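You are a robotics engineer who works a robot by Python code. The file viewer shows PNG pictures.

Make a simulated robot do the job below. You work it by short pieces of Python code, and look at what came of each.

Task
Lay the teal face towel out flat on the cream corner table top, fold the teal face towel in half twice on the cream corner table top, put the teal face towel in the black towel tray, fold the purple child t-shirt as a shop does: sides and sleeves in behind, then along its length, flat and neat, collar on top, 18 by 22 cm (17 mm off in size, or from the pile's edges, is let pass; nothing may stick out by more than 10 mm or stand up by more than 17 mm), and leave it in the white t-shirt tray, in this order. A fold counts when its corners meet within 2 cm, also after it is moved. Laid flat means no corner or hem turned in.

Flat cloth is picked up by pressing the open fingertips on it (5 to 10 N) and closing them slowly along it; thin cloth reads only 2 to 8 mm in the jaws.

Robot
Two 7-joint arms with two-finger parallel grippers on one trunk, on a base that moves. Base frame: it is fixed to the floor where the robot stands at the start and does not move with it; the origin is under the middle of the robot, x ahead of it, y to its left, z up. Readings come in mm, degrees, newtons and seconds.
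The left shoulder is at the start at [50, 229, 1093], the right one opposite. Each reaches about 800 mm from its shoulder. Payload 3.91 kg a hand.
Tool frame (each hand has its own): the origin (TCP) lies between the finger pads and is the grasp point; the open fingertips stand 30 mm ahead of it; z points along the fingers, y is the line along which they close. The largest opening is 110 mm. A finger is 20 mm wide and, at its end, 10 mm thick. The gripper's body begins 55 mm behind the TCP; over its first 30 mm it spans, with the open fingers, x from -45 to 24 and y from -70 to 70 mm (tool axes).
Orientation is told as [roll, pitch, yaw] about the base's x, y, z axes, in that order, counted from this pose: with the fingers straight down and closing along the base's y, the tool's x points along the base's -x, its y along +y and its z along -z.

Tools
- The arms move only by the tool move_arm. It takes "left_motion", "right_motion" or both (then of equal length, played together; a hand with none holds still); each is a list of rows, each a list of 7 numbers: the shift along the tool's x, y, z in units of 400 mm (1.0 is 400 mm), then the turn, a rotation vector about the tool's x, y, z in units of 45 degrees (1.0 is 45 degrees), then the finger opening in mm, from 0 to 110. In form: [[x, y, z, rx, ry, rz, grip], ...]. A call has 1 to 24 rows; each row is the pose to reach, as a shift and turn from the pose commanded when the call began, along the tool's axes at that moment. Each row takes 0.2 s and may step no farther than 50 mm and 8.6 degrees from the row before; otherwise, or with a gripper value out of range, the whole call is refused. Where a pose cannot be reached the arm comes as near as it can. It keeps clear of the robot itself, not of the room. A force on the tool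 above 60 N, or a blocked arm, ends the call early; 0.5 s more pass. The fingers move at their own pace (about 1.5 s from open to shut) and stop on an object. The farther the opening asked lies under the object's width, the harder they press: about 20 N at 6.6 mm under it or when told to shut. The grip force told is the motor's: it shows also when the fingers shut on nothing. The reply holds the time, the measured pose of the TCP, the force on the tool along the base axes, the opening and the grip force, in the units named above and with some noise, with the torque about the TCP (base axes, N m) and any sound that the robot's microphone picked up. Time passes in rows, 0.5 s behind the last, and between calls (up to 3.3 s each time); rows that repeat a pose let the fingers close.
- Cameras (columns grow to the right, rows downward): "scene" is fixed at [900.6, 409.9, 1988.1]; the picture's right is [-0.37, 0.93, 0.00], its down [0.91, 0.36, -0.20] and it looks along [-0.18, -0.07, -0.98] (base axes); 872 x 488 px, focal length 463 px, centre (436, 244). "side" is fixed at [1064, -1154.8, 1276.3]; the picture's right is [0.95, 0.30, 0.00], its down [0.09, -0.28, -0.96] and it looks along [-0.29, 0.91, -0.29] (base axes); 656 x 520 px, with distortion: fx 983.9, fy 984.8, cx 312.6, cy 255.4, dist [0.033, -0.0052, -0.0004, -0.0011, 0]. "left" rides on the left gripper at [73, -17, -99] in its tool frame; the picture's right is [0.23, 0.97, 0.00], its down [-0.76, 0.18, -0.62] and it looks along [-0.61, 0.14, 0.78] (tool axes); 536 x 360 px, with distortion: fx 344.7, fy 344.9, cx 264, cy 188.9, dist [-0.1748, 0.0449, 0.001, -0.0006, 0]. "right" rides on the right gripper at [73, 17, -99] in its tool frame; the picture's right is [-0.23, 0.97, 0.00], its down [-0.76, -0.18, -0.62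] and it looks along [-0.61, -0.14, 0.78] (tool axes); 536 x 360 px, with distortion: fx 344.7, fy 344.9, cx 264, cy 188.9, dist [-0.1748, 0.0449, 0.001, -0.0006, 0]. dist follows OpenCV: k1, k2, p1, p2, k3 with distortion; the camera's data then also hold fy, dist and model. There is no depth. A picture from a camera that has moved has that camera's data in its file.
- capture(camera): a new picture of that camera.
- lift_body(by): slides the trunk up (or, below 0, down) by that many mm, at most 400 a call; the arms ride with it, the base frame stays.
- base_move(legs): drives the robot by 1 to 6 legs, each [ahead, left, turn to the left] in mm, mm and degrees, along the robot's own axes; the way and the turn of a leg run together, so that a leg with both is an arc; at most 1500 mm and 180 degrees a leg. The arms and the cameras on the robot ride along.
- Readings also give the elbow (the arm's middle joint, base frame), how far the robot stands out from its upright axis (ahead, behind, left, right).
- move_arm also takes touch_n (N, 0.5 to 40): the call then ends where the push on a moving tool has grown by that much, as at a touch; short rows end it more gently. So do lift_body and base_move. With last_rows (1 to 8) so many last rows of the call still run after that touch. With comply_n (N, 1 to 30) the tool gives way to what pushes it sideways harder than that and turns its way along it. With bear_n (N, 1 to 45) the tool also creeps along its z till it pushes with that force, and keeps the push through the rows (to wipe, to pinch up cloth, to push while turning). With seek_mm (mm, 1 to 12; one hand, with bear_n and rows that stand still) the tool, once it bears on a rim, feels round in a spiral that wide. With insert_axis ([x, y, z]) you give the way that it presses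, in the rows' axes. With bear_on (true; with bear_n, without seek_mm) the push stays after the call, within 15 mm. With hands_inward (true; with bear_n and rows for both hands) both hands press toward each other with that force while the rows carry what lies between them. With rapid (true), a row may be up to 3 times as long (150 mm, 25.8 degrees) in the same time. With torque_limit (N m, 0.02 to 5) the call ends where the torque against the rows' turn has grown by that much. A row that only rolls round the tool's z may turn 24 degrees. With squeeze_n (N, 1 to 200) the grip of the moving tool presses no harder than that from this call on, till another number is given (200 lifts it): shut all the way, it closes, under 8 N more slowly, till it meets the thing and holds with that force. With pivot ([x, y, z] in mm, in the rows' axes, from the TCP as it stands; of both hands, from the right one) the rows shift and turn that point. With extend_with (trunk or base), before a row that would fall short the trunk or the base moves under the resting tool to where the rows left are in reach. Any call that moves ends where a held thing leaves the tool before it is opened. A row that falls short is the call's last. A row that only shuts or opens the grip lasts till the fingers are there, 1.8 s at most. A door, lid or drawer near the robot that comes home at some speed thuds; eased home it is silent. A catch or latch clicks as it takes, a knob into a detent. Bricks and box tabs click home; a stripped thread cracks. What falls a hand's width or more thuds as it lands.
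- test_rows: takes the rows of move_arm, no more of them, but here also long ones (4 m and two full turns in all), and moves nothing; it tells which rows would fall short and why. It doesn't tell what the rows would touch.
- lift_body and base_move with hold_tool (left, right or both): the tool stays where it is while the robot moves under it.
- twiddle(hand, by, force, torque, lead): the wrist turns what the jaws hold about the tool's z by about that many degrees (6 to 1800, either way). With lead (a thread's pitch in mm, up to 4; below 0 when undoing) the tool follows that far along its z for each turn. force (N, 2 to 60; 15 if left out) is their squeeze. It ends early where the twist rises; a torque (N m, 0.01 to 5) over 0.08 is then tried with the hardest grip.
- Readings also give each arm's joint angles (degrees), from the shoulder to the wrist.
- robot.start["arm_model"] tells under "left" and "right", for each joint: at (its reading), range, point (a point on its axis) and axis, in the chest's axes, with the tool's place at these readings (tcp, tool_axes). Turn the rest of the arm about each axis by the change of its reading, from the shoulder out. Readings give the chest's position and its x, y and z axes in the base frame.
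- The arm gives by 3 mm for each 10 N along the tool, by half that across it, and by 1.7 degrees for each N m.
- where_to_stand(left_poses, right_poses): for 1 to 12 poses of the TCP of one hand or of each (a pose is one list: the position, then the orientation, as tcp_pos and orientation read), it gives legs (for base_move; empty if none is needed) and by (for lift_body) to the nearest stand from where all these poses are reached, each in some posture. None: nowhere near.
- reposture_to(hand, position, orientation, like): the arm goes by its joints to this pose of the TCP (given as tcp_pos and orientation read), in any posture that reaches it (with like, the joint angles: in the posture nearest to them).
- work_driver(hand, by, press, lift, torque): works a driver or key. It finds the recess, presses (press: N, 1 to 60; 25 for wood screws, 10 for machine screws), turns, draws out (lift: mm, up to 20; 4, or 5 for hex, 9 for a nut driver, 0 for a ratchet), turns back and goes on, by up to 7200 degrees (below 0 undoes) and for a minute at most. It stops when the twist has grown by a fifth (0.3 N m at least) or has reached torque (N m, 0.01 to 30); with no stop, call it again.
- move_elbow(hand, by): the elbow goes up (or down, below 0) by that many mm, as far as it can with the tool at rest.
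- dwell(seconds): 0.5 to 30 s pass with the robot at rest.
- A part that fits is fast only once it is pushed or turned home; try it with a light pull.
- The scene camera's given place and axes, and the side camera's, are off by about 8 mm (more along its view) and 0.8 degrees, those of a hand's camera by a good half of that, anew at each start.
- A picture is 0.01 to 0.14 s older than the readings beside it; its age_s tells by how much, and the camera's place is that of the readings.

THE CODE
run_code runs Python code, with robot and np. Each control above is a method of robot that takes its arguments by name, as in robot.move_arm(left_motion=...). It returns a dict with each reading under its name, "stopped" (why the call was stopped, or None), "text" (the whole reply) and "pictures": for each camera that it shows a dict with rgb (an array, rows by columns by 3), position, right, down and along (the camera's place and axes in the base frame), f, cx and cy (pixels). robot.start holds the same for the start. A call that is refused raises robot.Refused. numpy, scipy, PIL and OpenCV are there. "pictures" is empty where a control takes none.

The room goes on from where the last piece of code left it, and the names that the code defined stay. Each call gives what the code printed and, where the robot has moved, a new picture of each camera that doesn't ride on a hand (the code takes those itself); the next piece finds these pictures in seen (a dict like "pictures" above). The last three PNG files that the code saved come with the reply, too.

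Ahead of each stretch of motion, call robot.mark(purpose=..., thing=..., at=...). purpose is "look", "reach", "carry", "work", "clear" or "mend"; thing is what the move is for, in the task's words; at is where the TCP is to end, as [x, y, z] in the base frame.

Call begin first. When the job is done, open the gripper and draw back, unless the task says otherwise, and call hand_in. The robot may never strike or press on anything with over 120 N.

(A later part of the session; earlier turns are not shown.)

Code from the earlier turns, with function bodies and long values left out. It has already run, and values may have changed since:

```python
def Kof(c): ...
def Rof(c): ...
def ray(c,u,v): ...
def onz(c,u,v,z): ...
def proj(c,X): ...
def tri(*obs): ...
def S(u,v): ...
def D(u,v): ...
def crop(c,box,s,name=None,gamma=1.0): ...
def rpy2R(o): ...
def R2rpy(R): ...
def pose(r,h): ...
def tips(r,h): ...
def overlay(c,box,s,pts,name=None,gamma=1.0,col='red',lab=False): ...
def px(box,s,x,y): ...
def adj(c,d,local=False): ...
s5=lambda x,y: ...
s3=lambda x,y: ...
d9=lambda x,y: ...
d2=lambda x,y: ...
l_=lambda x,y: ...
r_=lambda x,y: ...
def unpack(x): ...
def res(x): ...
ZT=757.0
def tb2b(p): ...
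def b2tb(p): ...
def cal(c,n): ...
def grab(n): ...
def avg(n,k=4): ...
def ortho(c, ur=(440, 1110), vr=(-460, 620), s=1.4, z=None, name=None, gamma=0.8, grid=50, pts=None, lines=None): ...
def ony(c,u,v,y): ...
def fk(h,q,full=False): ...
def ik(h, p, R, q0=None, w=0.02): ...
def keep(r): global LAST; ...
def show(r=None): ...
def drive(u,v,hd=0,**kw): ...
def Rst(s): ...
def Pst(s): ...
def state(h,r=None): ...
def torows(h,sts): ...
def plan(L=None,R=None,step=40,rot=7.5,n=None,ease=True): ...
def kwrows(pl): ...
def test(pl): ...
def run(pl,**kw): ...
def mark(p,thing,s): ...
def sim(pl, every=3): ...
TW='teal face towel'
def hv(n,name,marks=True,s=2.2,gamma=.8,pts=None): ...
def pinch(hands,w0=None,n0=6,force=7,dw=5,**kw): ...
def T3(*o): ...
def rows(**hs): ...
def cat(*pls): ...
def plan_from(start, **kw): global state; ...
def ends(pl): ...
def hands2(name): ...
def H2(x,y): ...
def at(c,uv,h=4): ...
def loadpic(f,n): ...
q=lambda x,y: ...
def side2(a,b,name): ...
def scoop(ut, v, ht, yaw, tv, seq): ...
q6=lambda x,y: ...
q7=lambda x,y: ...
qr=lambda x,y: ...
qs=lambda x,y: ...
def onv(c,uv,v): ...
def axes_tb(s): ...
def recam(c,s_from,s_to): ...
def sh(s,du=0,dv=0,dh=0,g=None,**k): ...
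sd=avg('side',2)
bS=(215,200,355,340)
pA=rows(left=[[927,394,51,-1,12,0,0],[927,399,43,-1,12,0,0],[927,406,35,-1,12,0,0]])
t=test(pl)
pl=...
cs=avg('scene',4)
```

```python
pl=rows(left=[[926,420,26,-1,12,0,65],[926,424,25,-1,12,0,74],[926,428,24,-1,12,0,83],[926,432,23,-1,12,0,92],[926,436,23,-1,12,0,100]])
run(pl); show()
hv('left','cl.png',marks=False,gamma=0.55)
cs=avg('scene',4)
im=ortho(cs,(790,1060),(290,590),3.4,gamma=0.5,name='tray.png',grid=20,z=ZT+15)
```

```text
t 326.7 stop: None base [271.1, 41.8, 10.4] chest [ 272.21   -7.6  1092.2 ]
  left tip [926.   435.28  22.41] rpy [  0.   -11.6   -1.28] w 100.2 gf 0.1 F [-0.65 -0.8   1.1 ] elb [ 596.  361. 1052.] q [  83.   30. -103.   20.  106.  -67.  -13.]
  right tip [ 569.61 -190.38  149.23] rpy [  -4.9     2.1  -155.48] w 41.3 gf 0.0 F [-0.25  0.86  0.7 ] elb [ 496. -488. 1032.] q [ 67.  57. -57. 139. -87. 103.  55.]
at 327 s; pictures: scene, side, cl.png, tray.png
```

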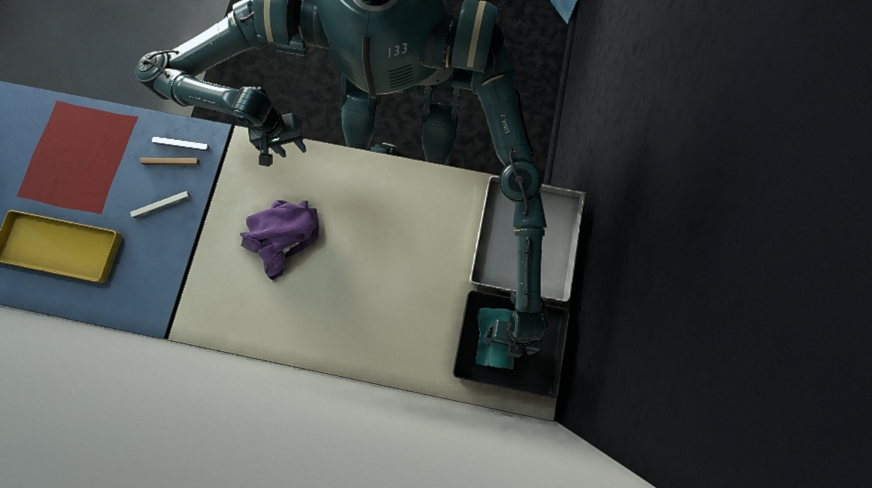

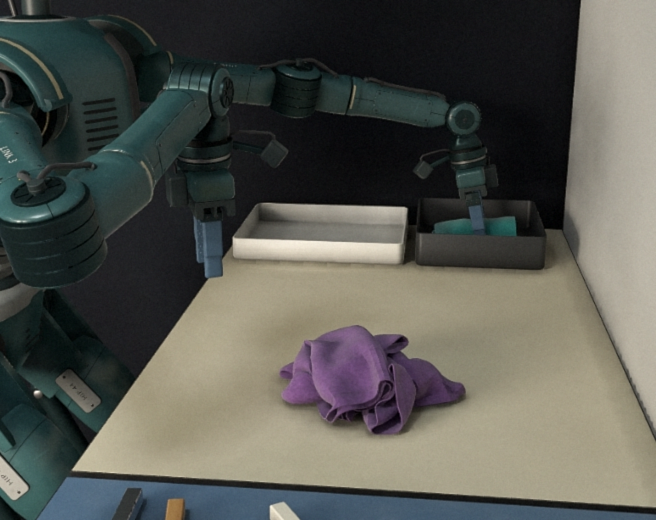

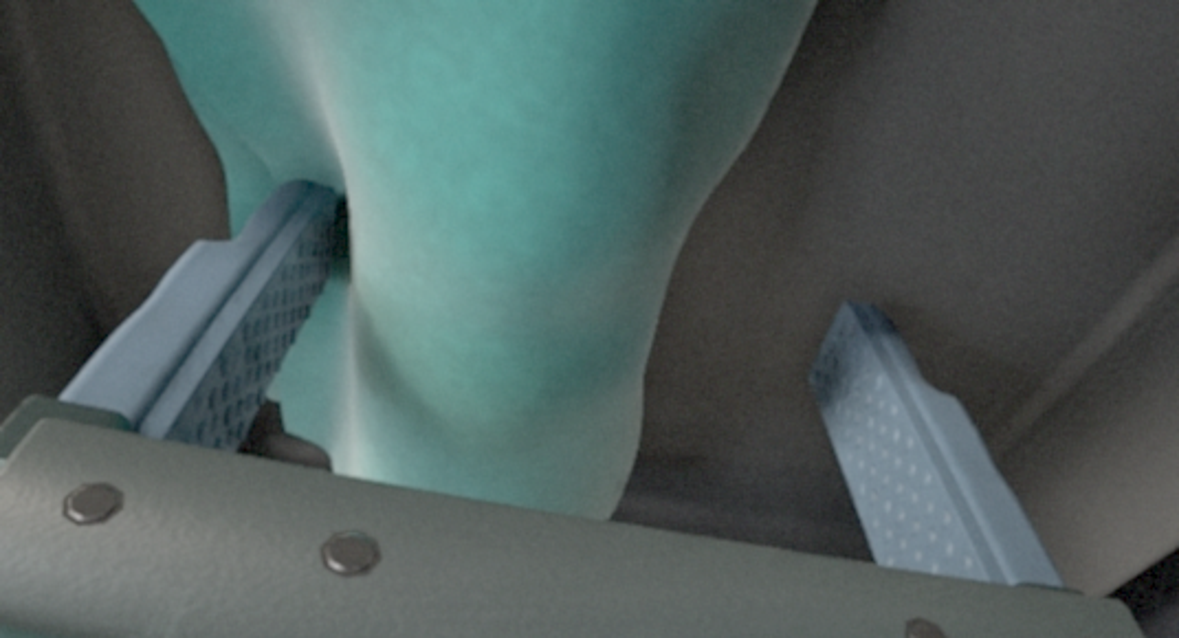

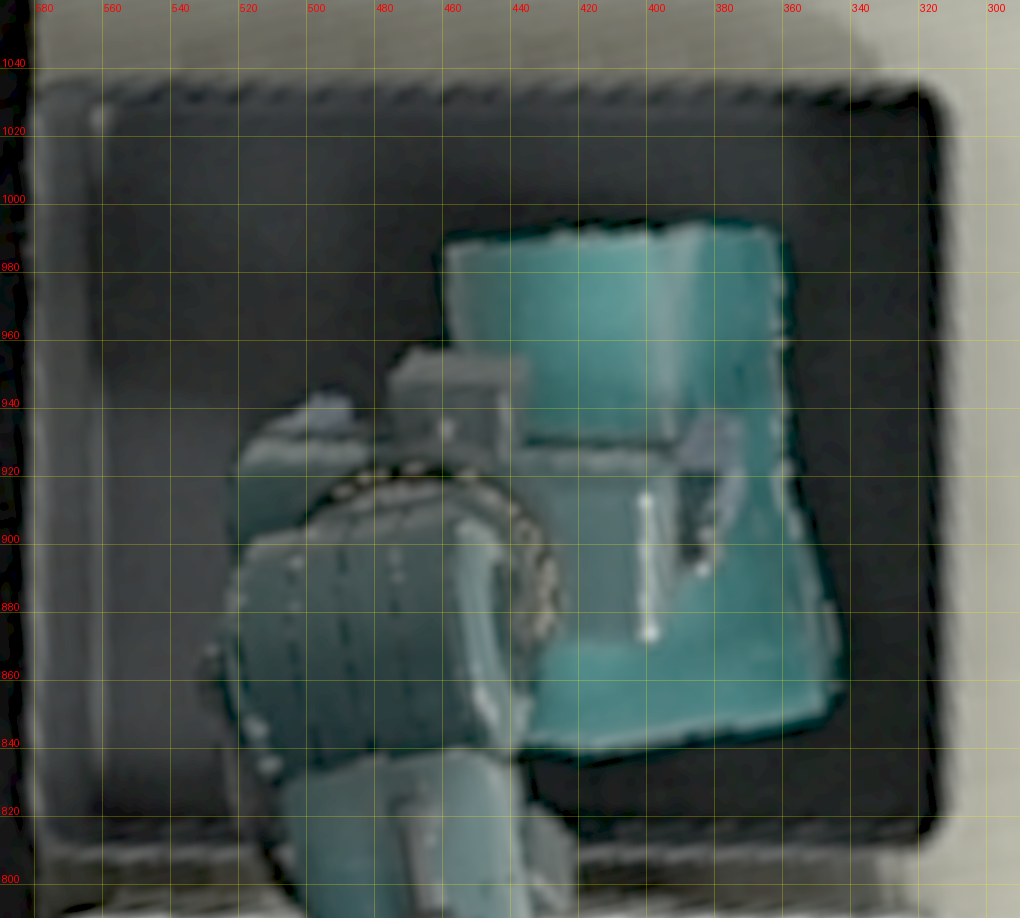

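```python
s=list(state('left')); s[6]=100
pl=rows(left=[s,s]+[sh(s,0,-d) for d in (3,8,13,18,23,26)])
mark('work',TW,sh(s,0,-26))
run(pl,bear_n=4); show()
hv('left','cl.png',marks=False,gamma=0.55)
cs=avg('scene',4)
im=ortho(cs,(790,1060),(290,590),3.4,gamma=0.5,name='tray.png',grid=20,z=ZT+15)
```

```text
t 328.9 stop: None base [271.1, 41.8, 10.4] chest [ 272.1    -7.68 1092.2 ]
  left tip [927.02 409.81  18.92] rpy [  0.   -11.7   -1.18] w 100.2 gf 0.1 F [-0.83  0.46  2.4 ] elb [ 592.  371. 1056.] q [  83.   32. -104.   29.  104.  -65.   -5.]
  right tip [ 569.39 -190.44  149.33] rpy [  -4.9     2.1  -155.48] w 41.3 gf 0.0 F [0.04 0.81 0.8 ] elb [ 496. -488. 1032.] q [ 67.  57. -57. 139. -87. 103.  55.]
at 329 s; pictures: scene, side, cl.png, tray.png
```

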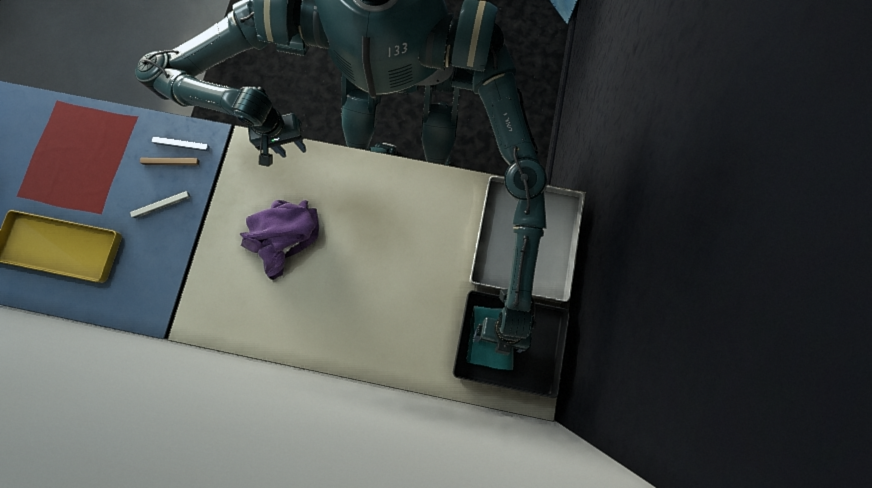

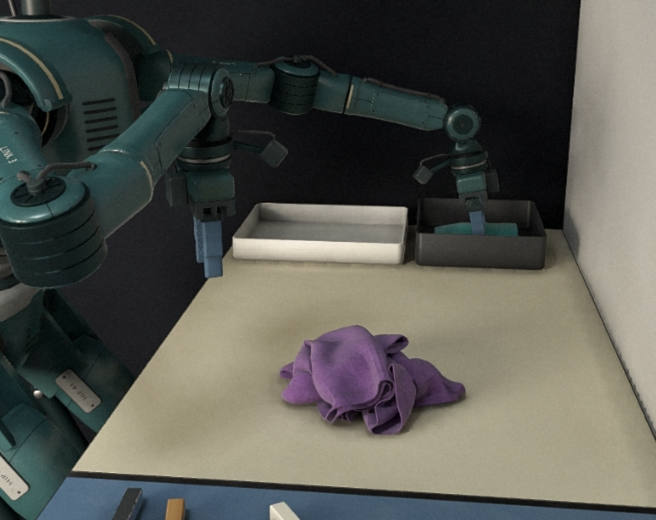

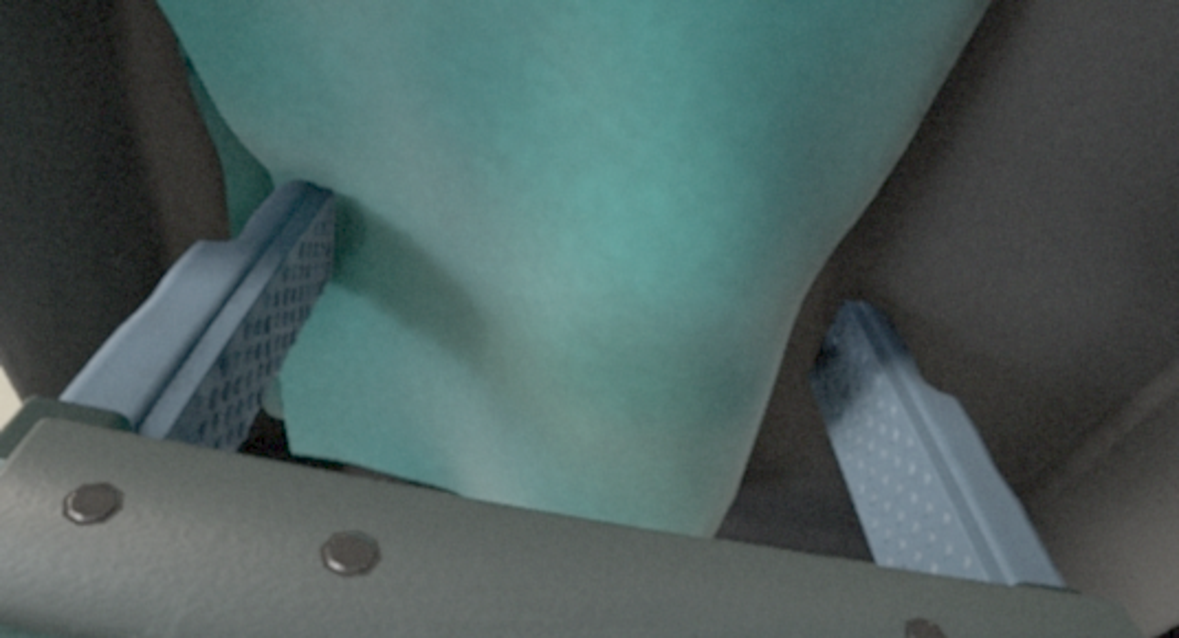

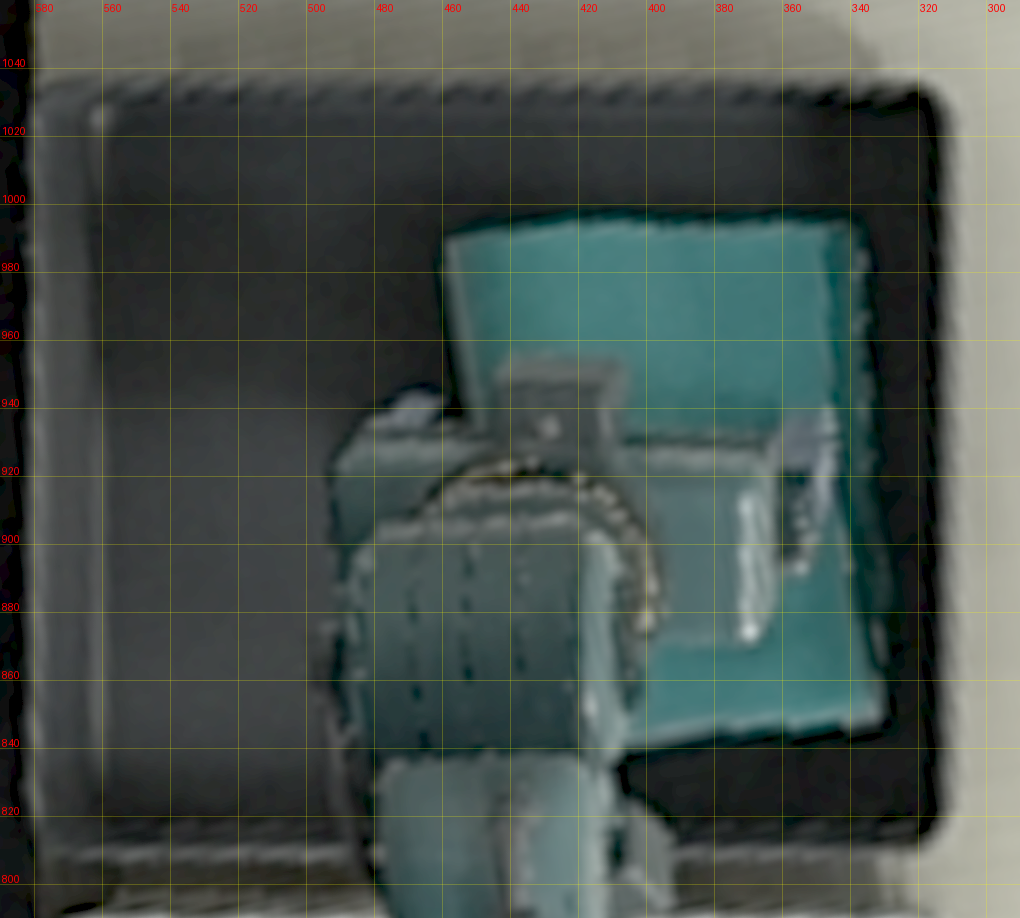

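```python
sd=avg('side',4); bS=(410,190,550,270); crop(sd,bS,9,'sd.png',0.7)
for p in [(470,223),(500,223),(515,223),(440,226)]:
    print(p,np.round(onv(sd,p,415),1))
cl=avg('left',2)
for h in (25,35,45): print(h,at(cl,(800/2.2,300/2.2),h),at(cl,(735/2.2,495/2.2),h))
print('top corner',at(cl,(293/2.2,455/2.2),26),'3rd',at(cl,(265/2.2,412/2.2),18))
```

```text
(470, 223) [908.4 415.   51.8]
(500, 223) [961.5 415.   53.3]
(515, 223) [987.9 415.   54.1]
(440, 226) [855.1 415.   44.5]
25 [914.66 447.27] [978.1  458.13]
35 [906.9  442.31] [964.4  452.15]
45 [899.13 437.34] [950.69 446.17]
top corner [990.42 348.8 ] 3rd [985.64 339.75]
at 329 s; pictures: sd.png
```

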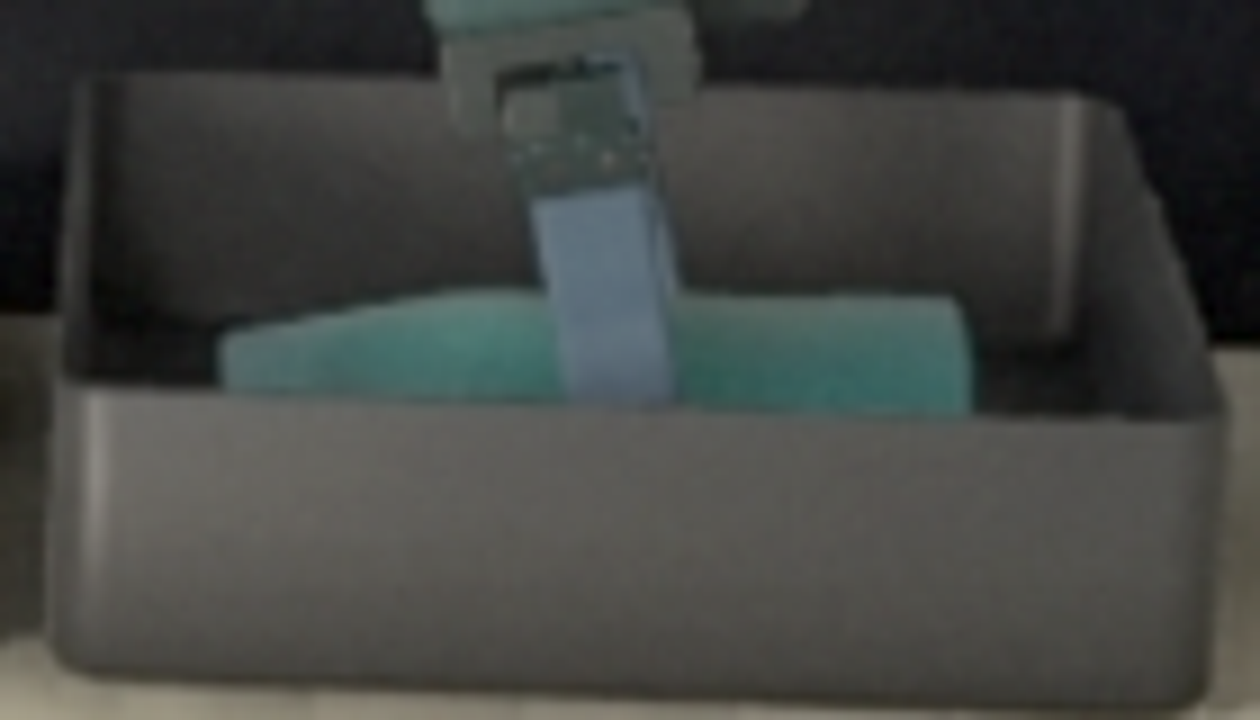

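```python
s0=list(state('left')); N=np.array([s0[1]-50,s0[2]])
def byF(Fv,Fh):
    d=np.array([Fv,Fh])-N; th=np.degrees(np.arctan2(d[1],d[0])); n_=N+[0,2.0*th/20]
    d=np.array([Fv,Fh])-n_; th=np.degrees(np.arctan2(d[1],d[0])); w=np.linalg.norm(d); c=n_+d/2
    return [s0[0],c[0],c[1],s0[3],s0[4],th,w]
Fs=[(460,30),(458,42),(454,52),(446,51),(438,47),(431,43),(424,38),(418,33),(413,28),(411,24),(411,21)]
pl=rows(left=[byF(*f) for f in Fs])
for s in pl['left']: print(np.round(s,1))
t=test(pl); print(t['text'][:200])
if 'every row' in t['text']:
    mark('work',TW,pl['left'][-1])
    run(pl); show()
    hv('left','cl.png',marks=False,gamma=0.55)
    cs=avg('scene',4)
    im=ortho(cs,(790,1060),(290,590),3.4,gamma=0.5,name='tray.png',grid=20,z=ZT+15)
```

```text
[927.  409.9  24.8  -1.2  11.7   6.  100.7]
[927.  408.9  31.1  -1.2  11.7  12.5 100.6]
[927.  406.9  36.4  -1.2  11.7  18.3  99.2]
[927.  402.9  36.   -1.2  11.7  19.2  91.3]
[927.  398.9  33.9  -1.2  11.7  18.5  82.4]
[927.  395.4  31.9  -1.2  11.7  17.3  74.6]
[927.  391.9  29.3  -1.2  11.7  15.2  66.5]
[927.  388.9  26.6  -1.2  11.7  12.3  59.6]
[927.  386.4  23.9  -1.2  11.7   8.7  53.8]
[927.  385.4  21.7  -1.2  11.7   5.   51.4]
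[927.  385.4  20.1  -1.2  11.7   2.1  51.2]
11 rows; every row is in reach
every row is in reach
t 331.5 stop: None base [271.1, 41.8, 10.4] chest [ 271.53   -7.99 1092.  ]
  left tip [928.06 385.35  24.1 ] rpy [  2.8  -12.1   -1.68] w 50.3 gf 0.4 F [-0.77  0.24  8.4 ] elb [ 590.  377. 1064.] q [  85.   34. -104.   38.   98.  -64.    4.]
  right tip [ 569.04 -190.68  149.33] rpy [  -4.9     2.1  -155.48] w 41.3 gf 0.1 F [-0.22  1.06  0.6 ] elb [ 496. -488. 1032.] q [ 67.  57. -57. 139. -87. 103.  55.]
at 332 s; pictures: scene, side, cl.png, tray.png
```

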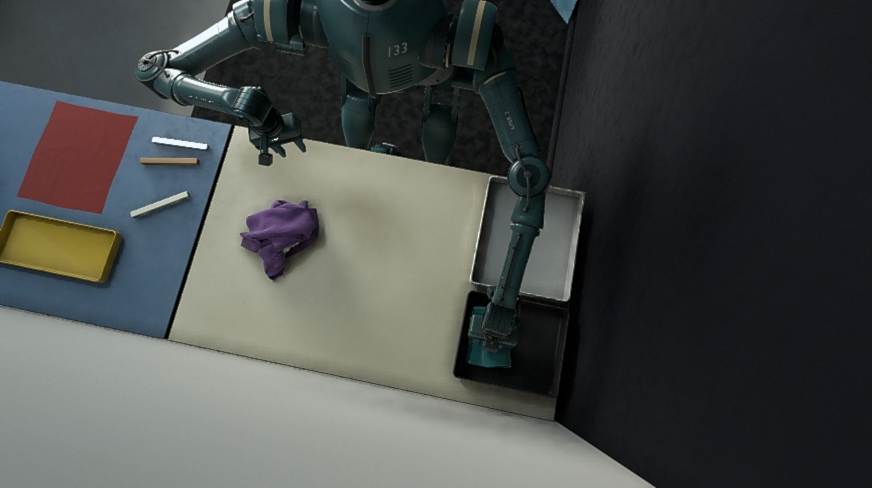

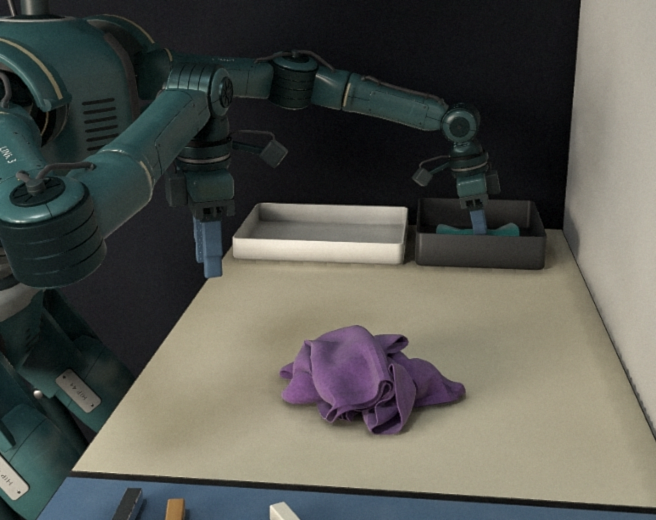

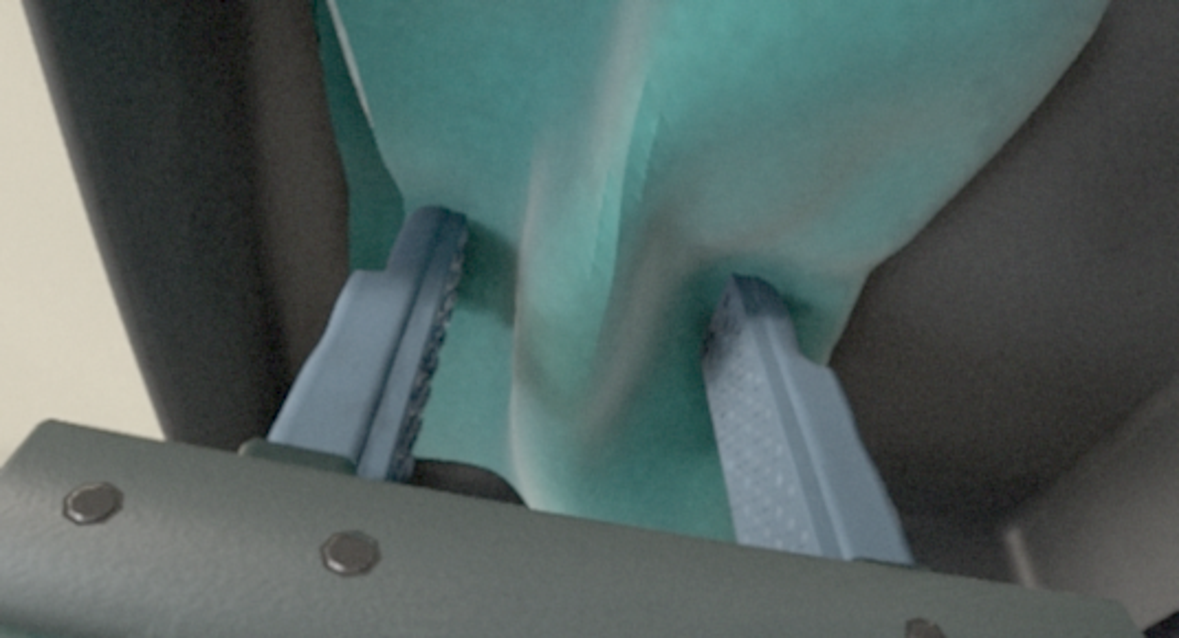

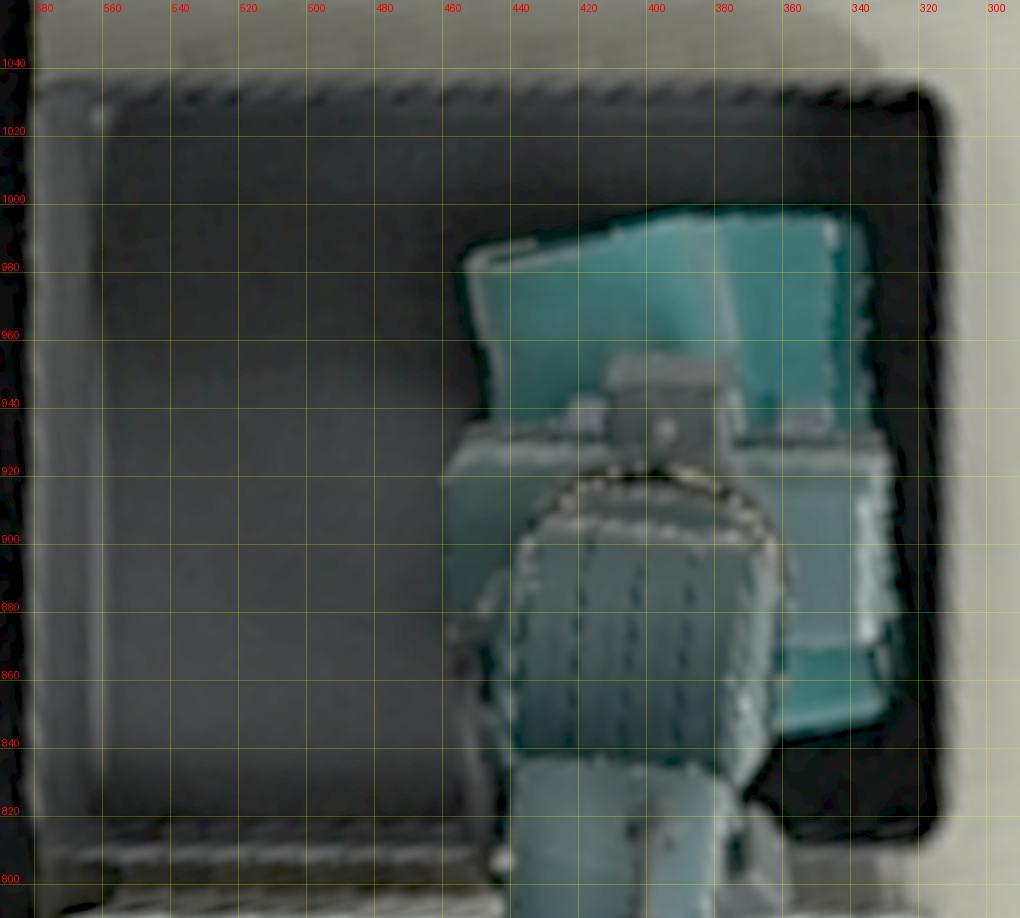

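```python
s1=list(state('left'))
def byNF(Nv,Nh,Fv,Fh):
    d=np.array([Fv-Nv,Fh-Nh]); return [s1[0],(Nv+Fv)/2,(Nh+Fh)/2,s1[3],s1[4],np.degrees(np.arctan2(d[1],d[0])),np.linalg.norm(d)]
# heights relative to the commanded pose (about 4 mm under the measured one)
seq=[(23.0,411,27.5),(22.5,416,27.5),(22.5,422,27),(22.5,428,26.5),(22.5,434,26),(22.5,440,25.5),(22.5,446,25),(22.5,452,24.5),(22.5,452,24.5)]
pl=rows(left=[byNF(360,a,b,c) for a,b,c in seq])
run(pl,bear_n=6); show()
hv('left','cl.png',marks=False,gamma=0.55)
cs=avg('scene',4)
im=ortho(cs,(790,1060),(290,590),3.4,gamma=0.5,name='tray.png',grid=20,z=ZT+15)
```

```text
t 333.7 stop: None base [271.1, 41.8, 10.4] chest [ 271.96   -7.86 1092.  ]
  left tip [927.53 404.77  19.55] rpy [  1.2  -11.9   -1.18] w 91.7 gf 0.0 F [-0.92 -1.15  3.7 ] elb [ 590.  375. 1056.] q [  83.   33. -102.   32.  100.  -65.   -2.]
  right tip [ 569.37 -190.54  149.33] rpy [  -4.9     2.1  -155.48] w 41.3 gf 0.0 F [-0.23  0.96  0.7 ] elb [ 496. -488. 1032.] q [ 67.  57. -57. 139. -87. 103.  55.]
at 334 s; pictures: scene, side, cl.png, tray.png
```

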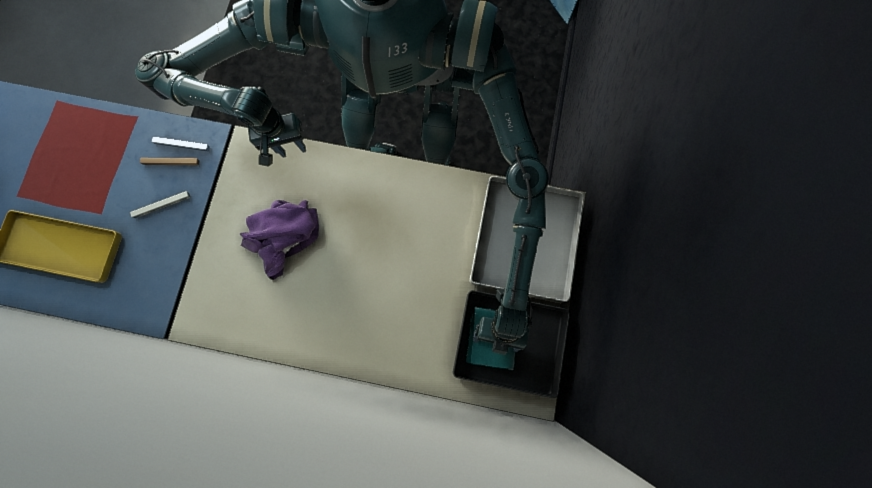

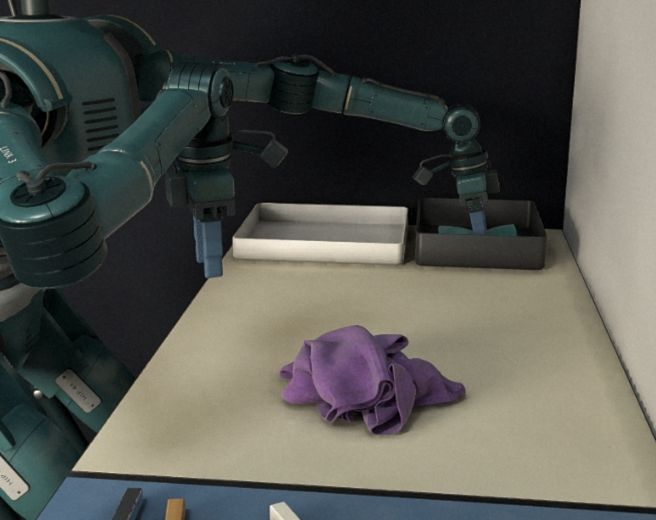

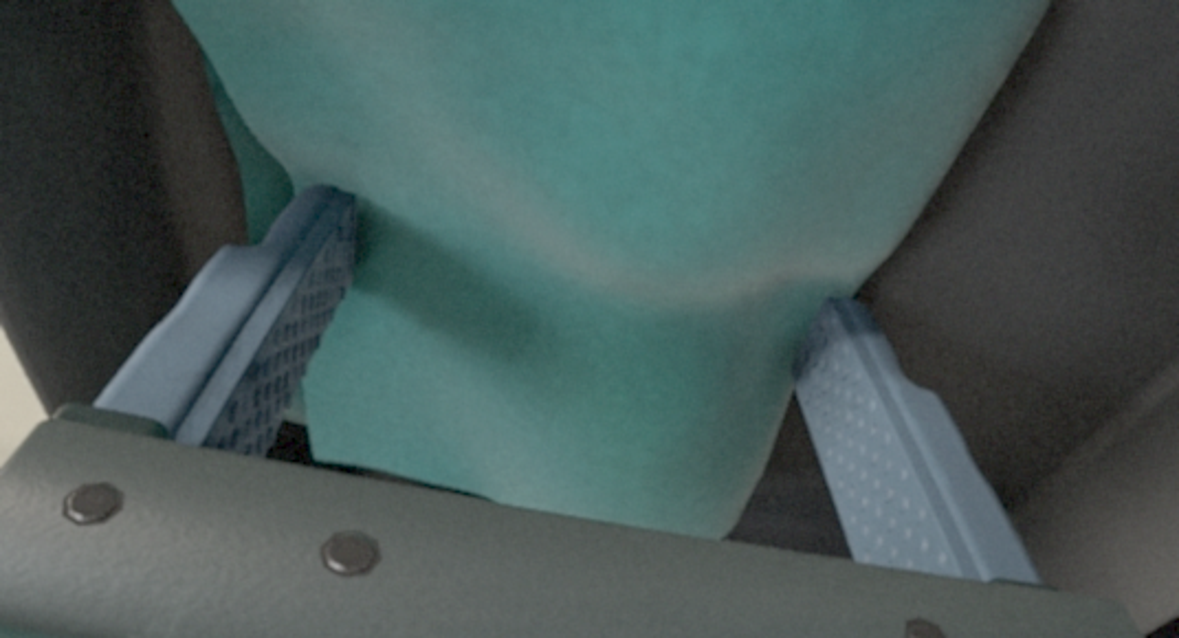

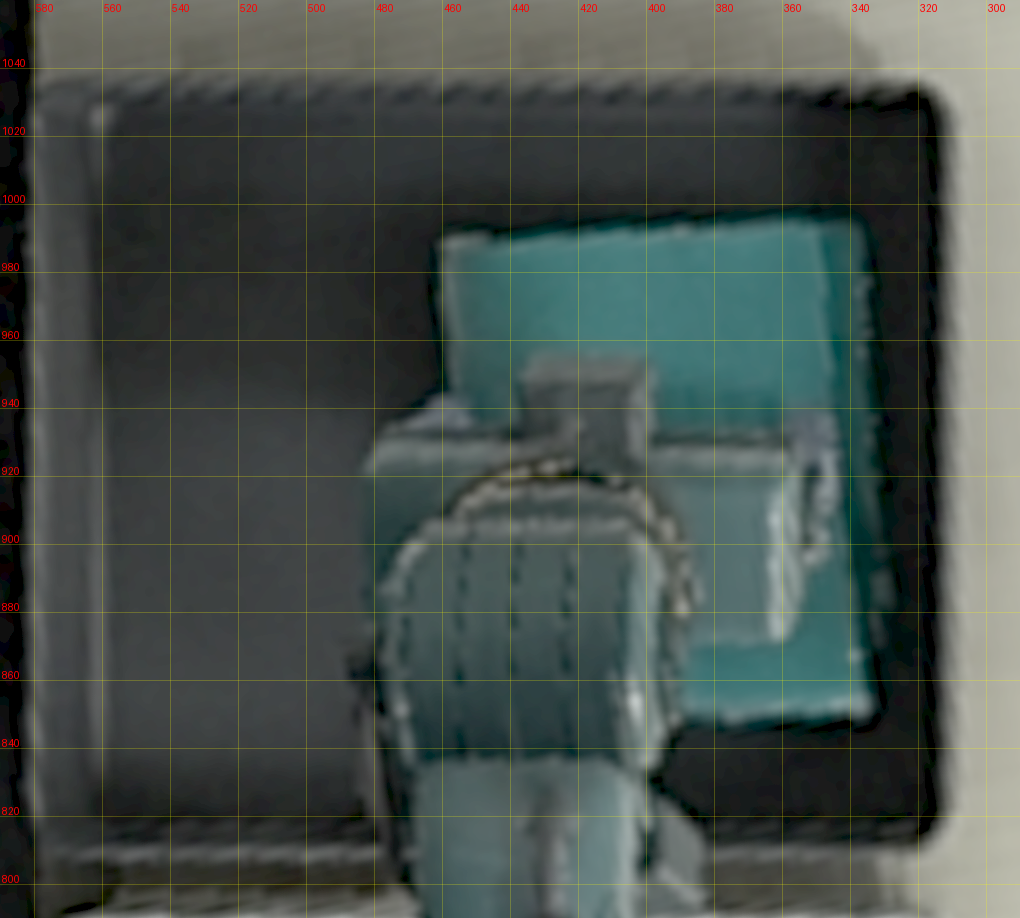

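```python
s=list(state('left'))
pl=plan(L=[sh(s,-3,0,40,100),[880,410,115,-1,4,0,100]],step=22)
mark('clear',TW,[880,410,115,-1,4,0,100])
run(pl); show()
cl=avg('left',3); crop(cl,(100,0,480,300),3.4,'cl.png',0.6)
cs=avg('scene',4)
im=ortho(cs,(790,1060),(290,590),3.4,gamma=0.5,name='tray.png',grid=20,z=ZT+15)
sd=avg('side',4); bS=(410,190,550,270); crop(sd,bS,9,'sd.png',0.7)
```

```text
t 335.6 stop: None base [271.1, 41.8, 10.4] chest [ 272.39   -7.73 1092.4 ]
  left tip [879.92 410.9  112.87] rpy [-0.   -4.   -0.98] w 98.7 gf 0.0 F [-0.74 -0.17  0.1 ] elb [ 565.  415. 1110.] q [  95.   42. -104.   47.  100.  -81.    3.]
  right tip [ 569.62 -190.28  149.23] rpy [  -4.9     2.1  -155.48] w 41.3 gf 0.0 F [-0.13  0.94  0.6 ] elb [ 496. -488. 1032.] q [ 67.  57. -57. 139. -87. 103.  55.]
at 336 s; pictures: scene, side, cl.png, tray.png, sd.png
```

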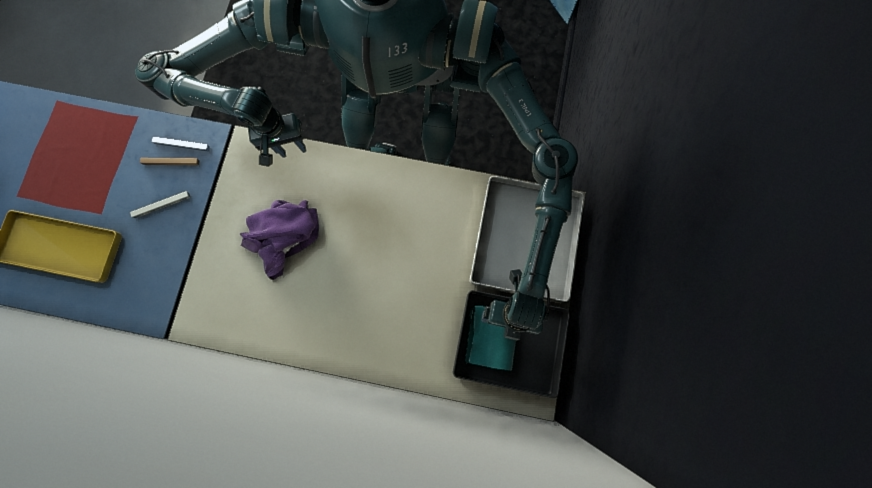

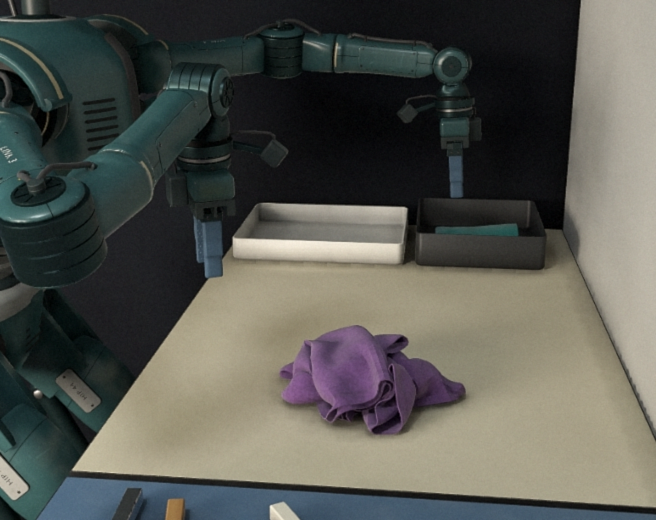

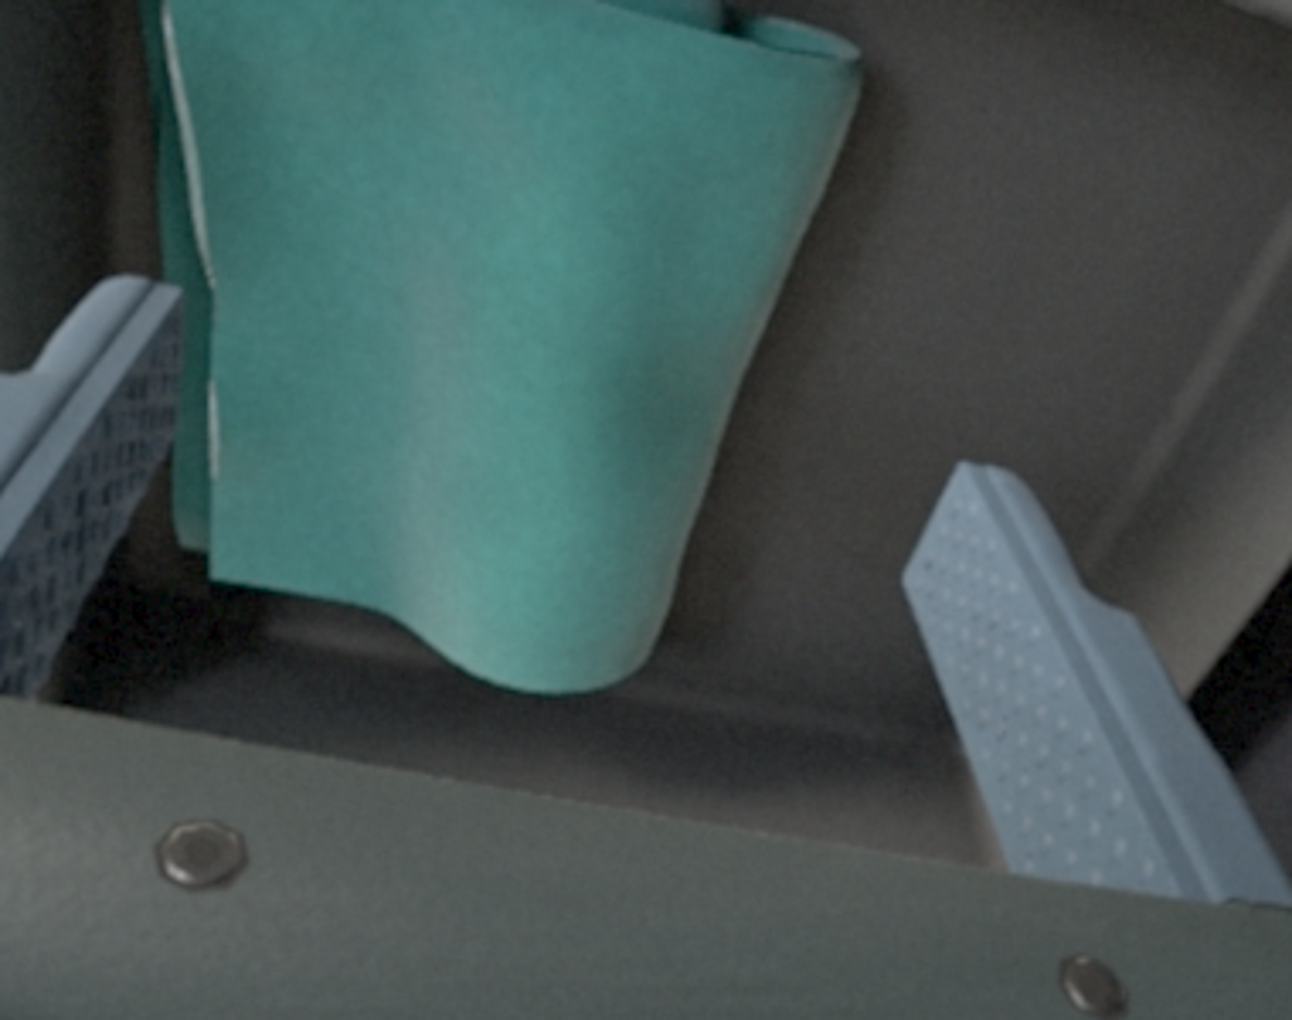

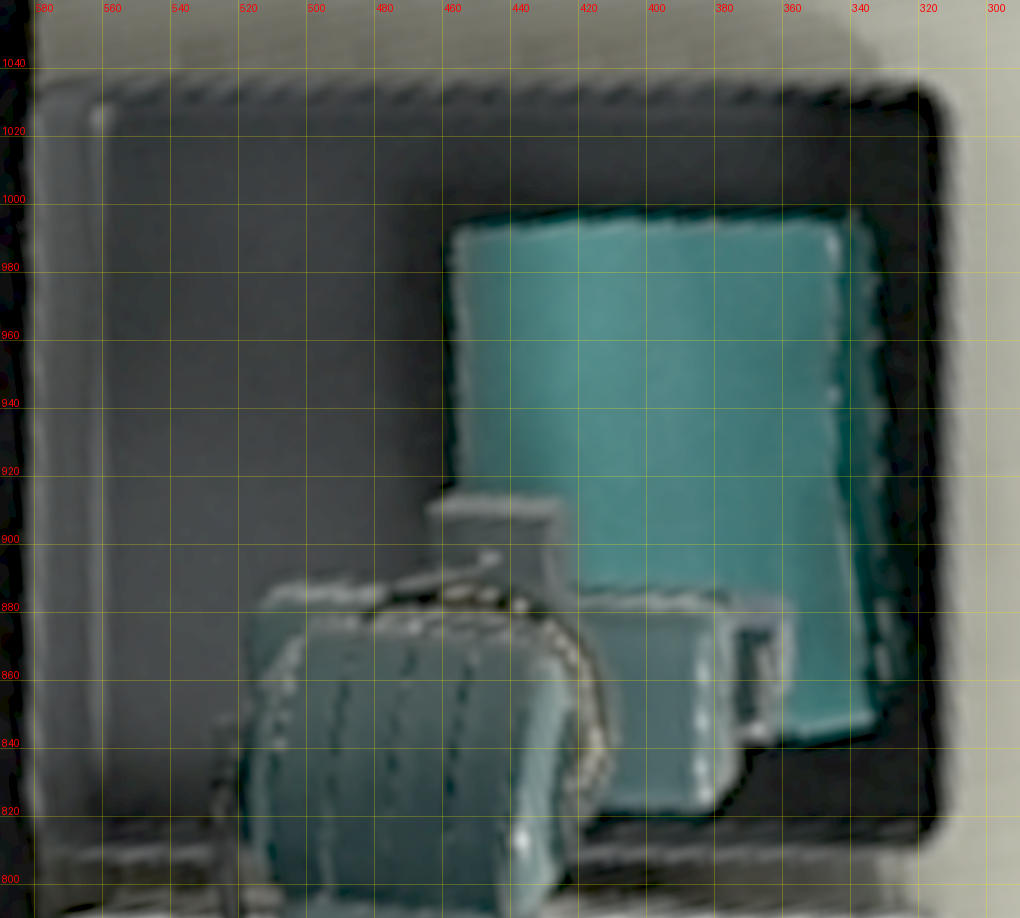

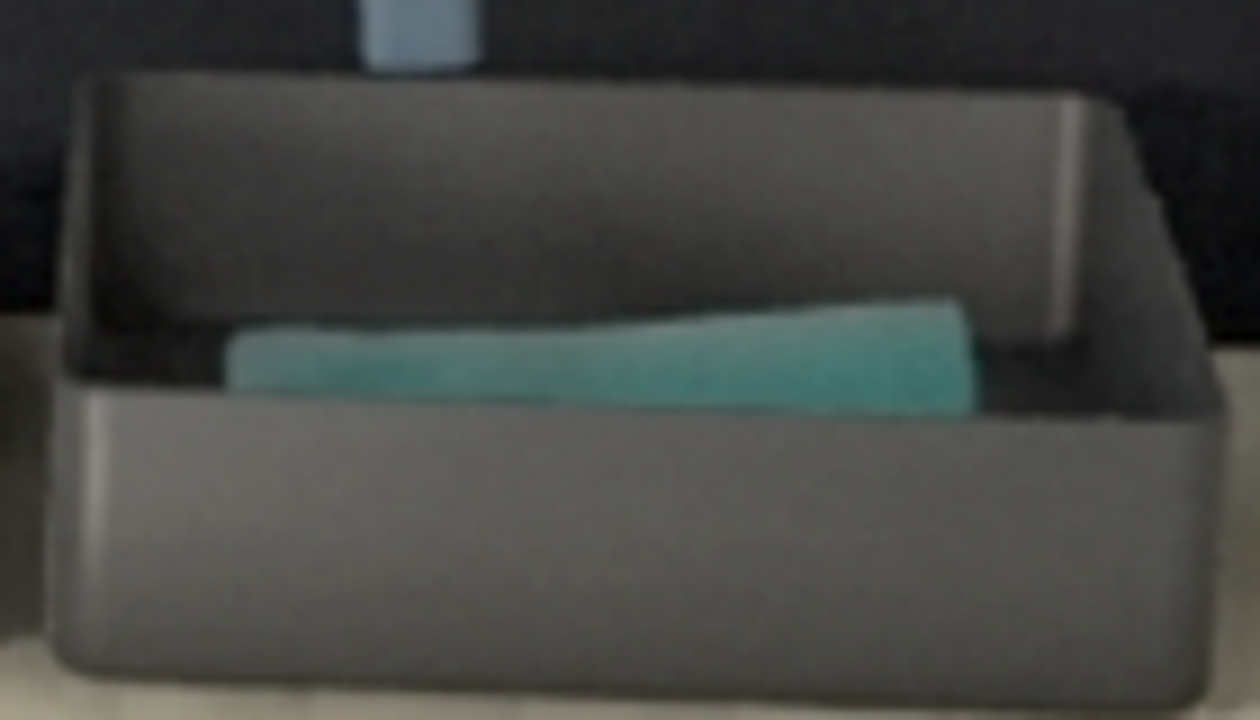

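```python
s1=[920,0,0,-1,18,0,0]
p1=plan(L=[byNF(361,50,447,56),byNF(361,30,446,36),byNF(361,22,443,24)],step=16)
t=test(p1); print(t['text'][:200])
mark('work',TW,byNF(361,20,467,20))
run(p1); show()
hv('left','cl0.png',marks=False,gamma=0.55)
```

```text
8 rows; every row is in reach
every row is in reach
t 337.8 stop: None base [271.2, 41.8, 10.4] chest [ 272.13   -7.48 1093.8 ]
  left tip [920.3  403.09  24.15] rpy [  2.   -17.8   -1.38] w 82.3 gf 0.1 F [-0.94 -0.13  1.9 ] elb [ 563.  415. 1068.] q [  85.   42. -104.   50.   94.  -57.    8.]
  right tip [ 569.61 -190.38  149.63] rpy [  -4.9     2.1  -155.48] w 41.3 gf 0.0 F [-0.25  0.86  1.  ] elb [ 496. -487. 1033.] q [ 67.  57. -57. 139. -87. 103.  55.]
at 338 s; pictures: scene, side, cl0.png
```

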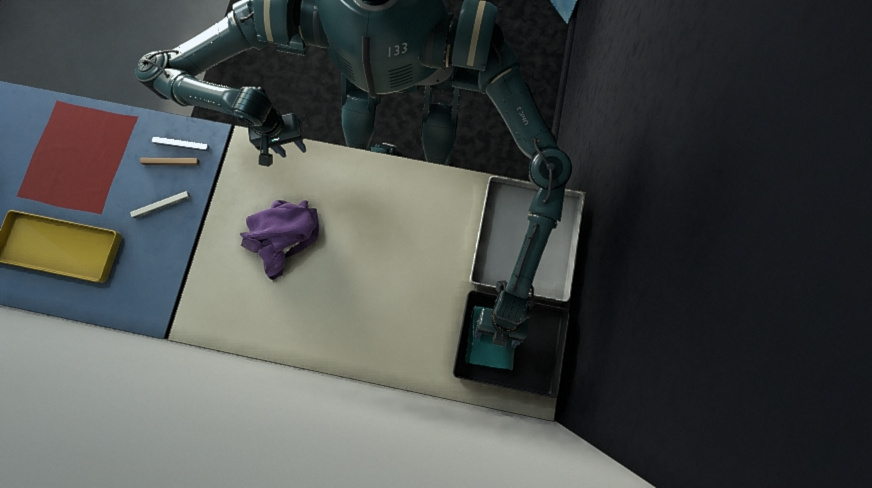

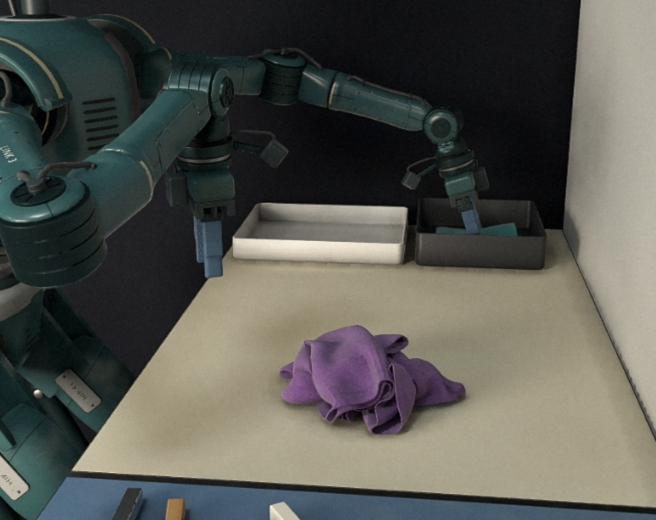

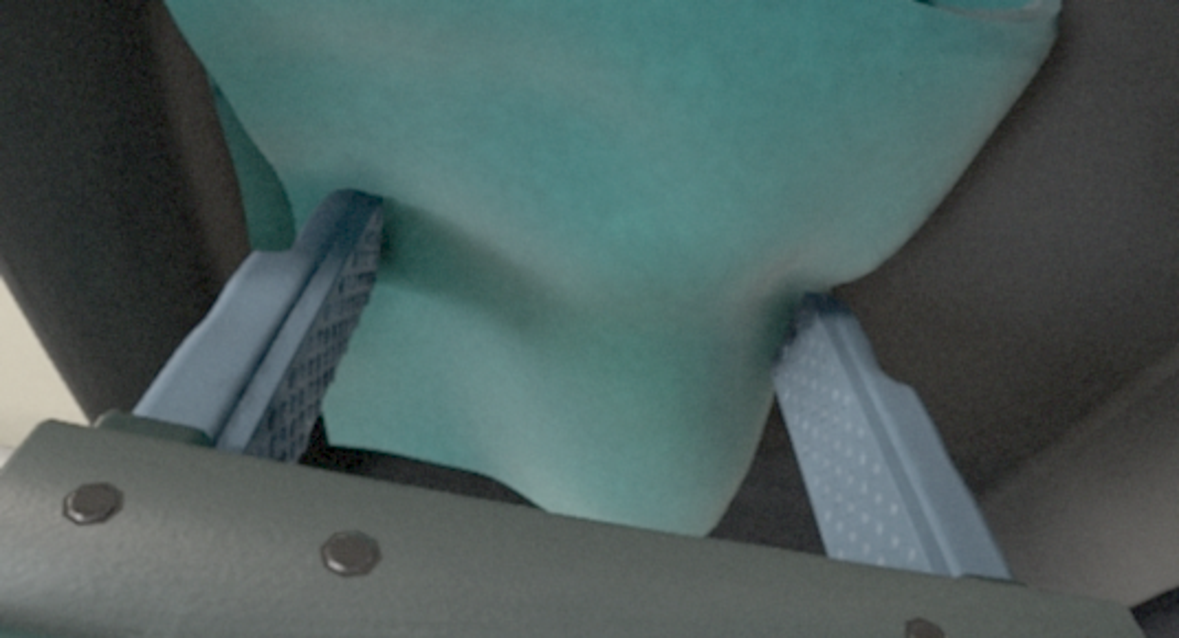

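```python
seq=[(22.5,442,22.5),(22.5,441,20.5),(22.5,441,19.5),(22.5,441,19.5),(22.5,441,19.5)]
pl=rows(left=[byNF(362,a,b,c) for a,b,c in seq])
run(pl,bear_n=8); show()
hv('left','cl0.png',marks=False,gamma=0.55)
s=list(state('left'))
pl=rows(left=[sh(s,0,d/2,0,79+d) for d in (0,5,10,15,20,25,25)])
run(pl,bear_n=8); show()
hv('left','cl.png',marks=False,gamma=0.55)
cs=avg('scene',4)
im=ortho(cs,(790,1060),(290,590),3.4,gamma=0.5,name='tray.png',grid=20,z=ZT+15)
```

```text
t 338.9 stop: None base [271.1, 41.8, 10.4] chest [ 271.59   -7.69 1093.8 ]
  left tip [920.88 401.22  19.55] rpy [ -1.9  -18.4   -0.58] w 79.2 gf 0.0 F [-1.81  0.12  6.5 ] elb [ 561.  417. 1060.] q [  83.   42. -101.   48.   97.  -56.    4.]
  right tip [ 569.14 -190.7   149.33] rpy [  -4.9     2.1  -155.48] w 41.3 gf 0.1 F [-0.38  0.68  0.7 ] elb [ 495. -487. 1033.] q [ 67.  57. -57. 139. -87. 103.  55.]
t 341.6 stop: None base [271.1, 41.8, 10.4] chest [ 271.78   -7.73 1093.8 ]
  left tip [921.34 411.95  15.53] rpy [ -2.4  -18.2   -0.48] w 104.1 gf 0.0 F [-1.52 -1.66  5.  ] elb [ 562.  414. 1056.] q [  82.   42. -100.   45.   99.  -57.    1.]
  right tip [ 569.26 -190.62  149.43] rpy [  -4.9     2.1  -155.48] w 41.3 gf 0.2 F [-0.48  0.7   0.7 ] elb [ 495. -487. 1033.] q [ 67.  57. -57. 139. -87. 103.  55.]
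at 342 s; pictures: scene, side, cl0.png, cl.png, tray.png
```

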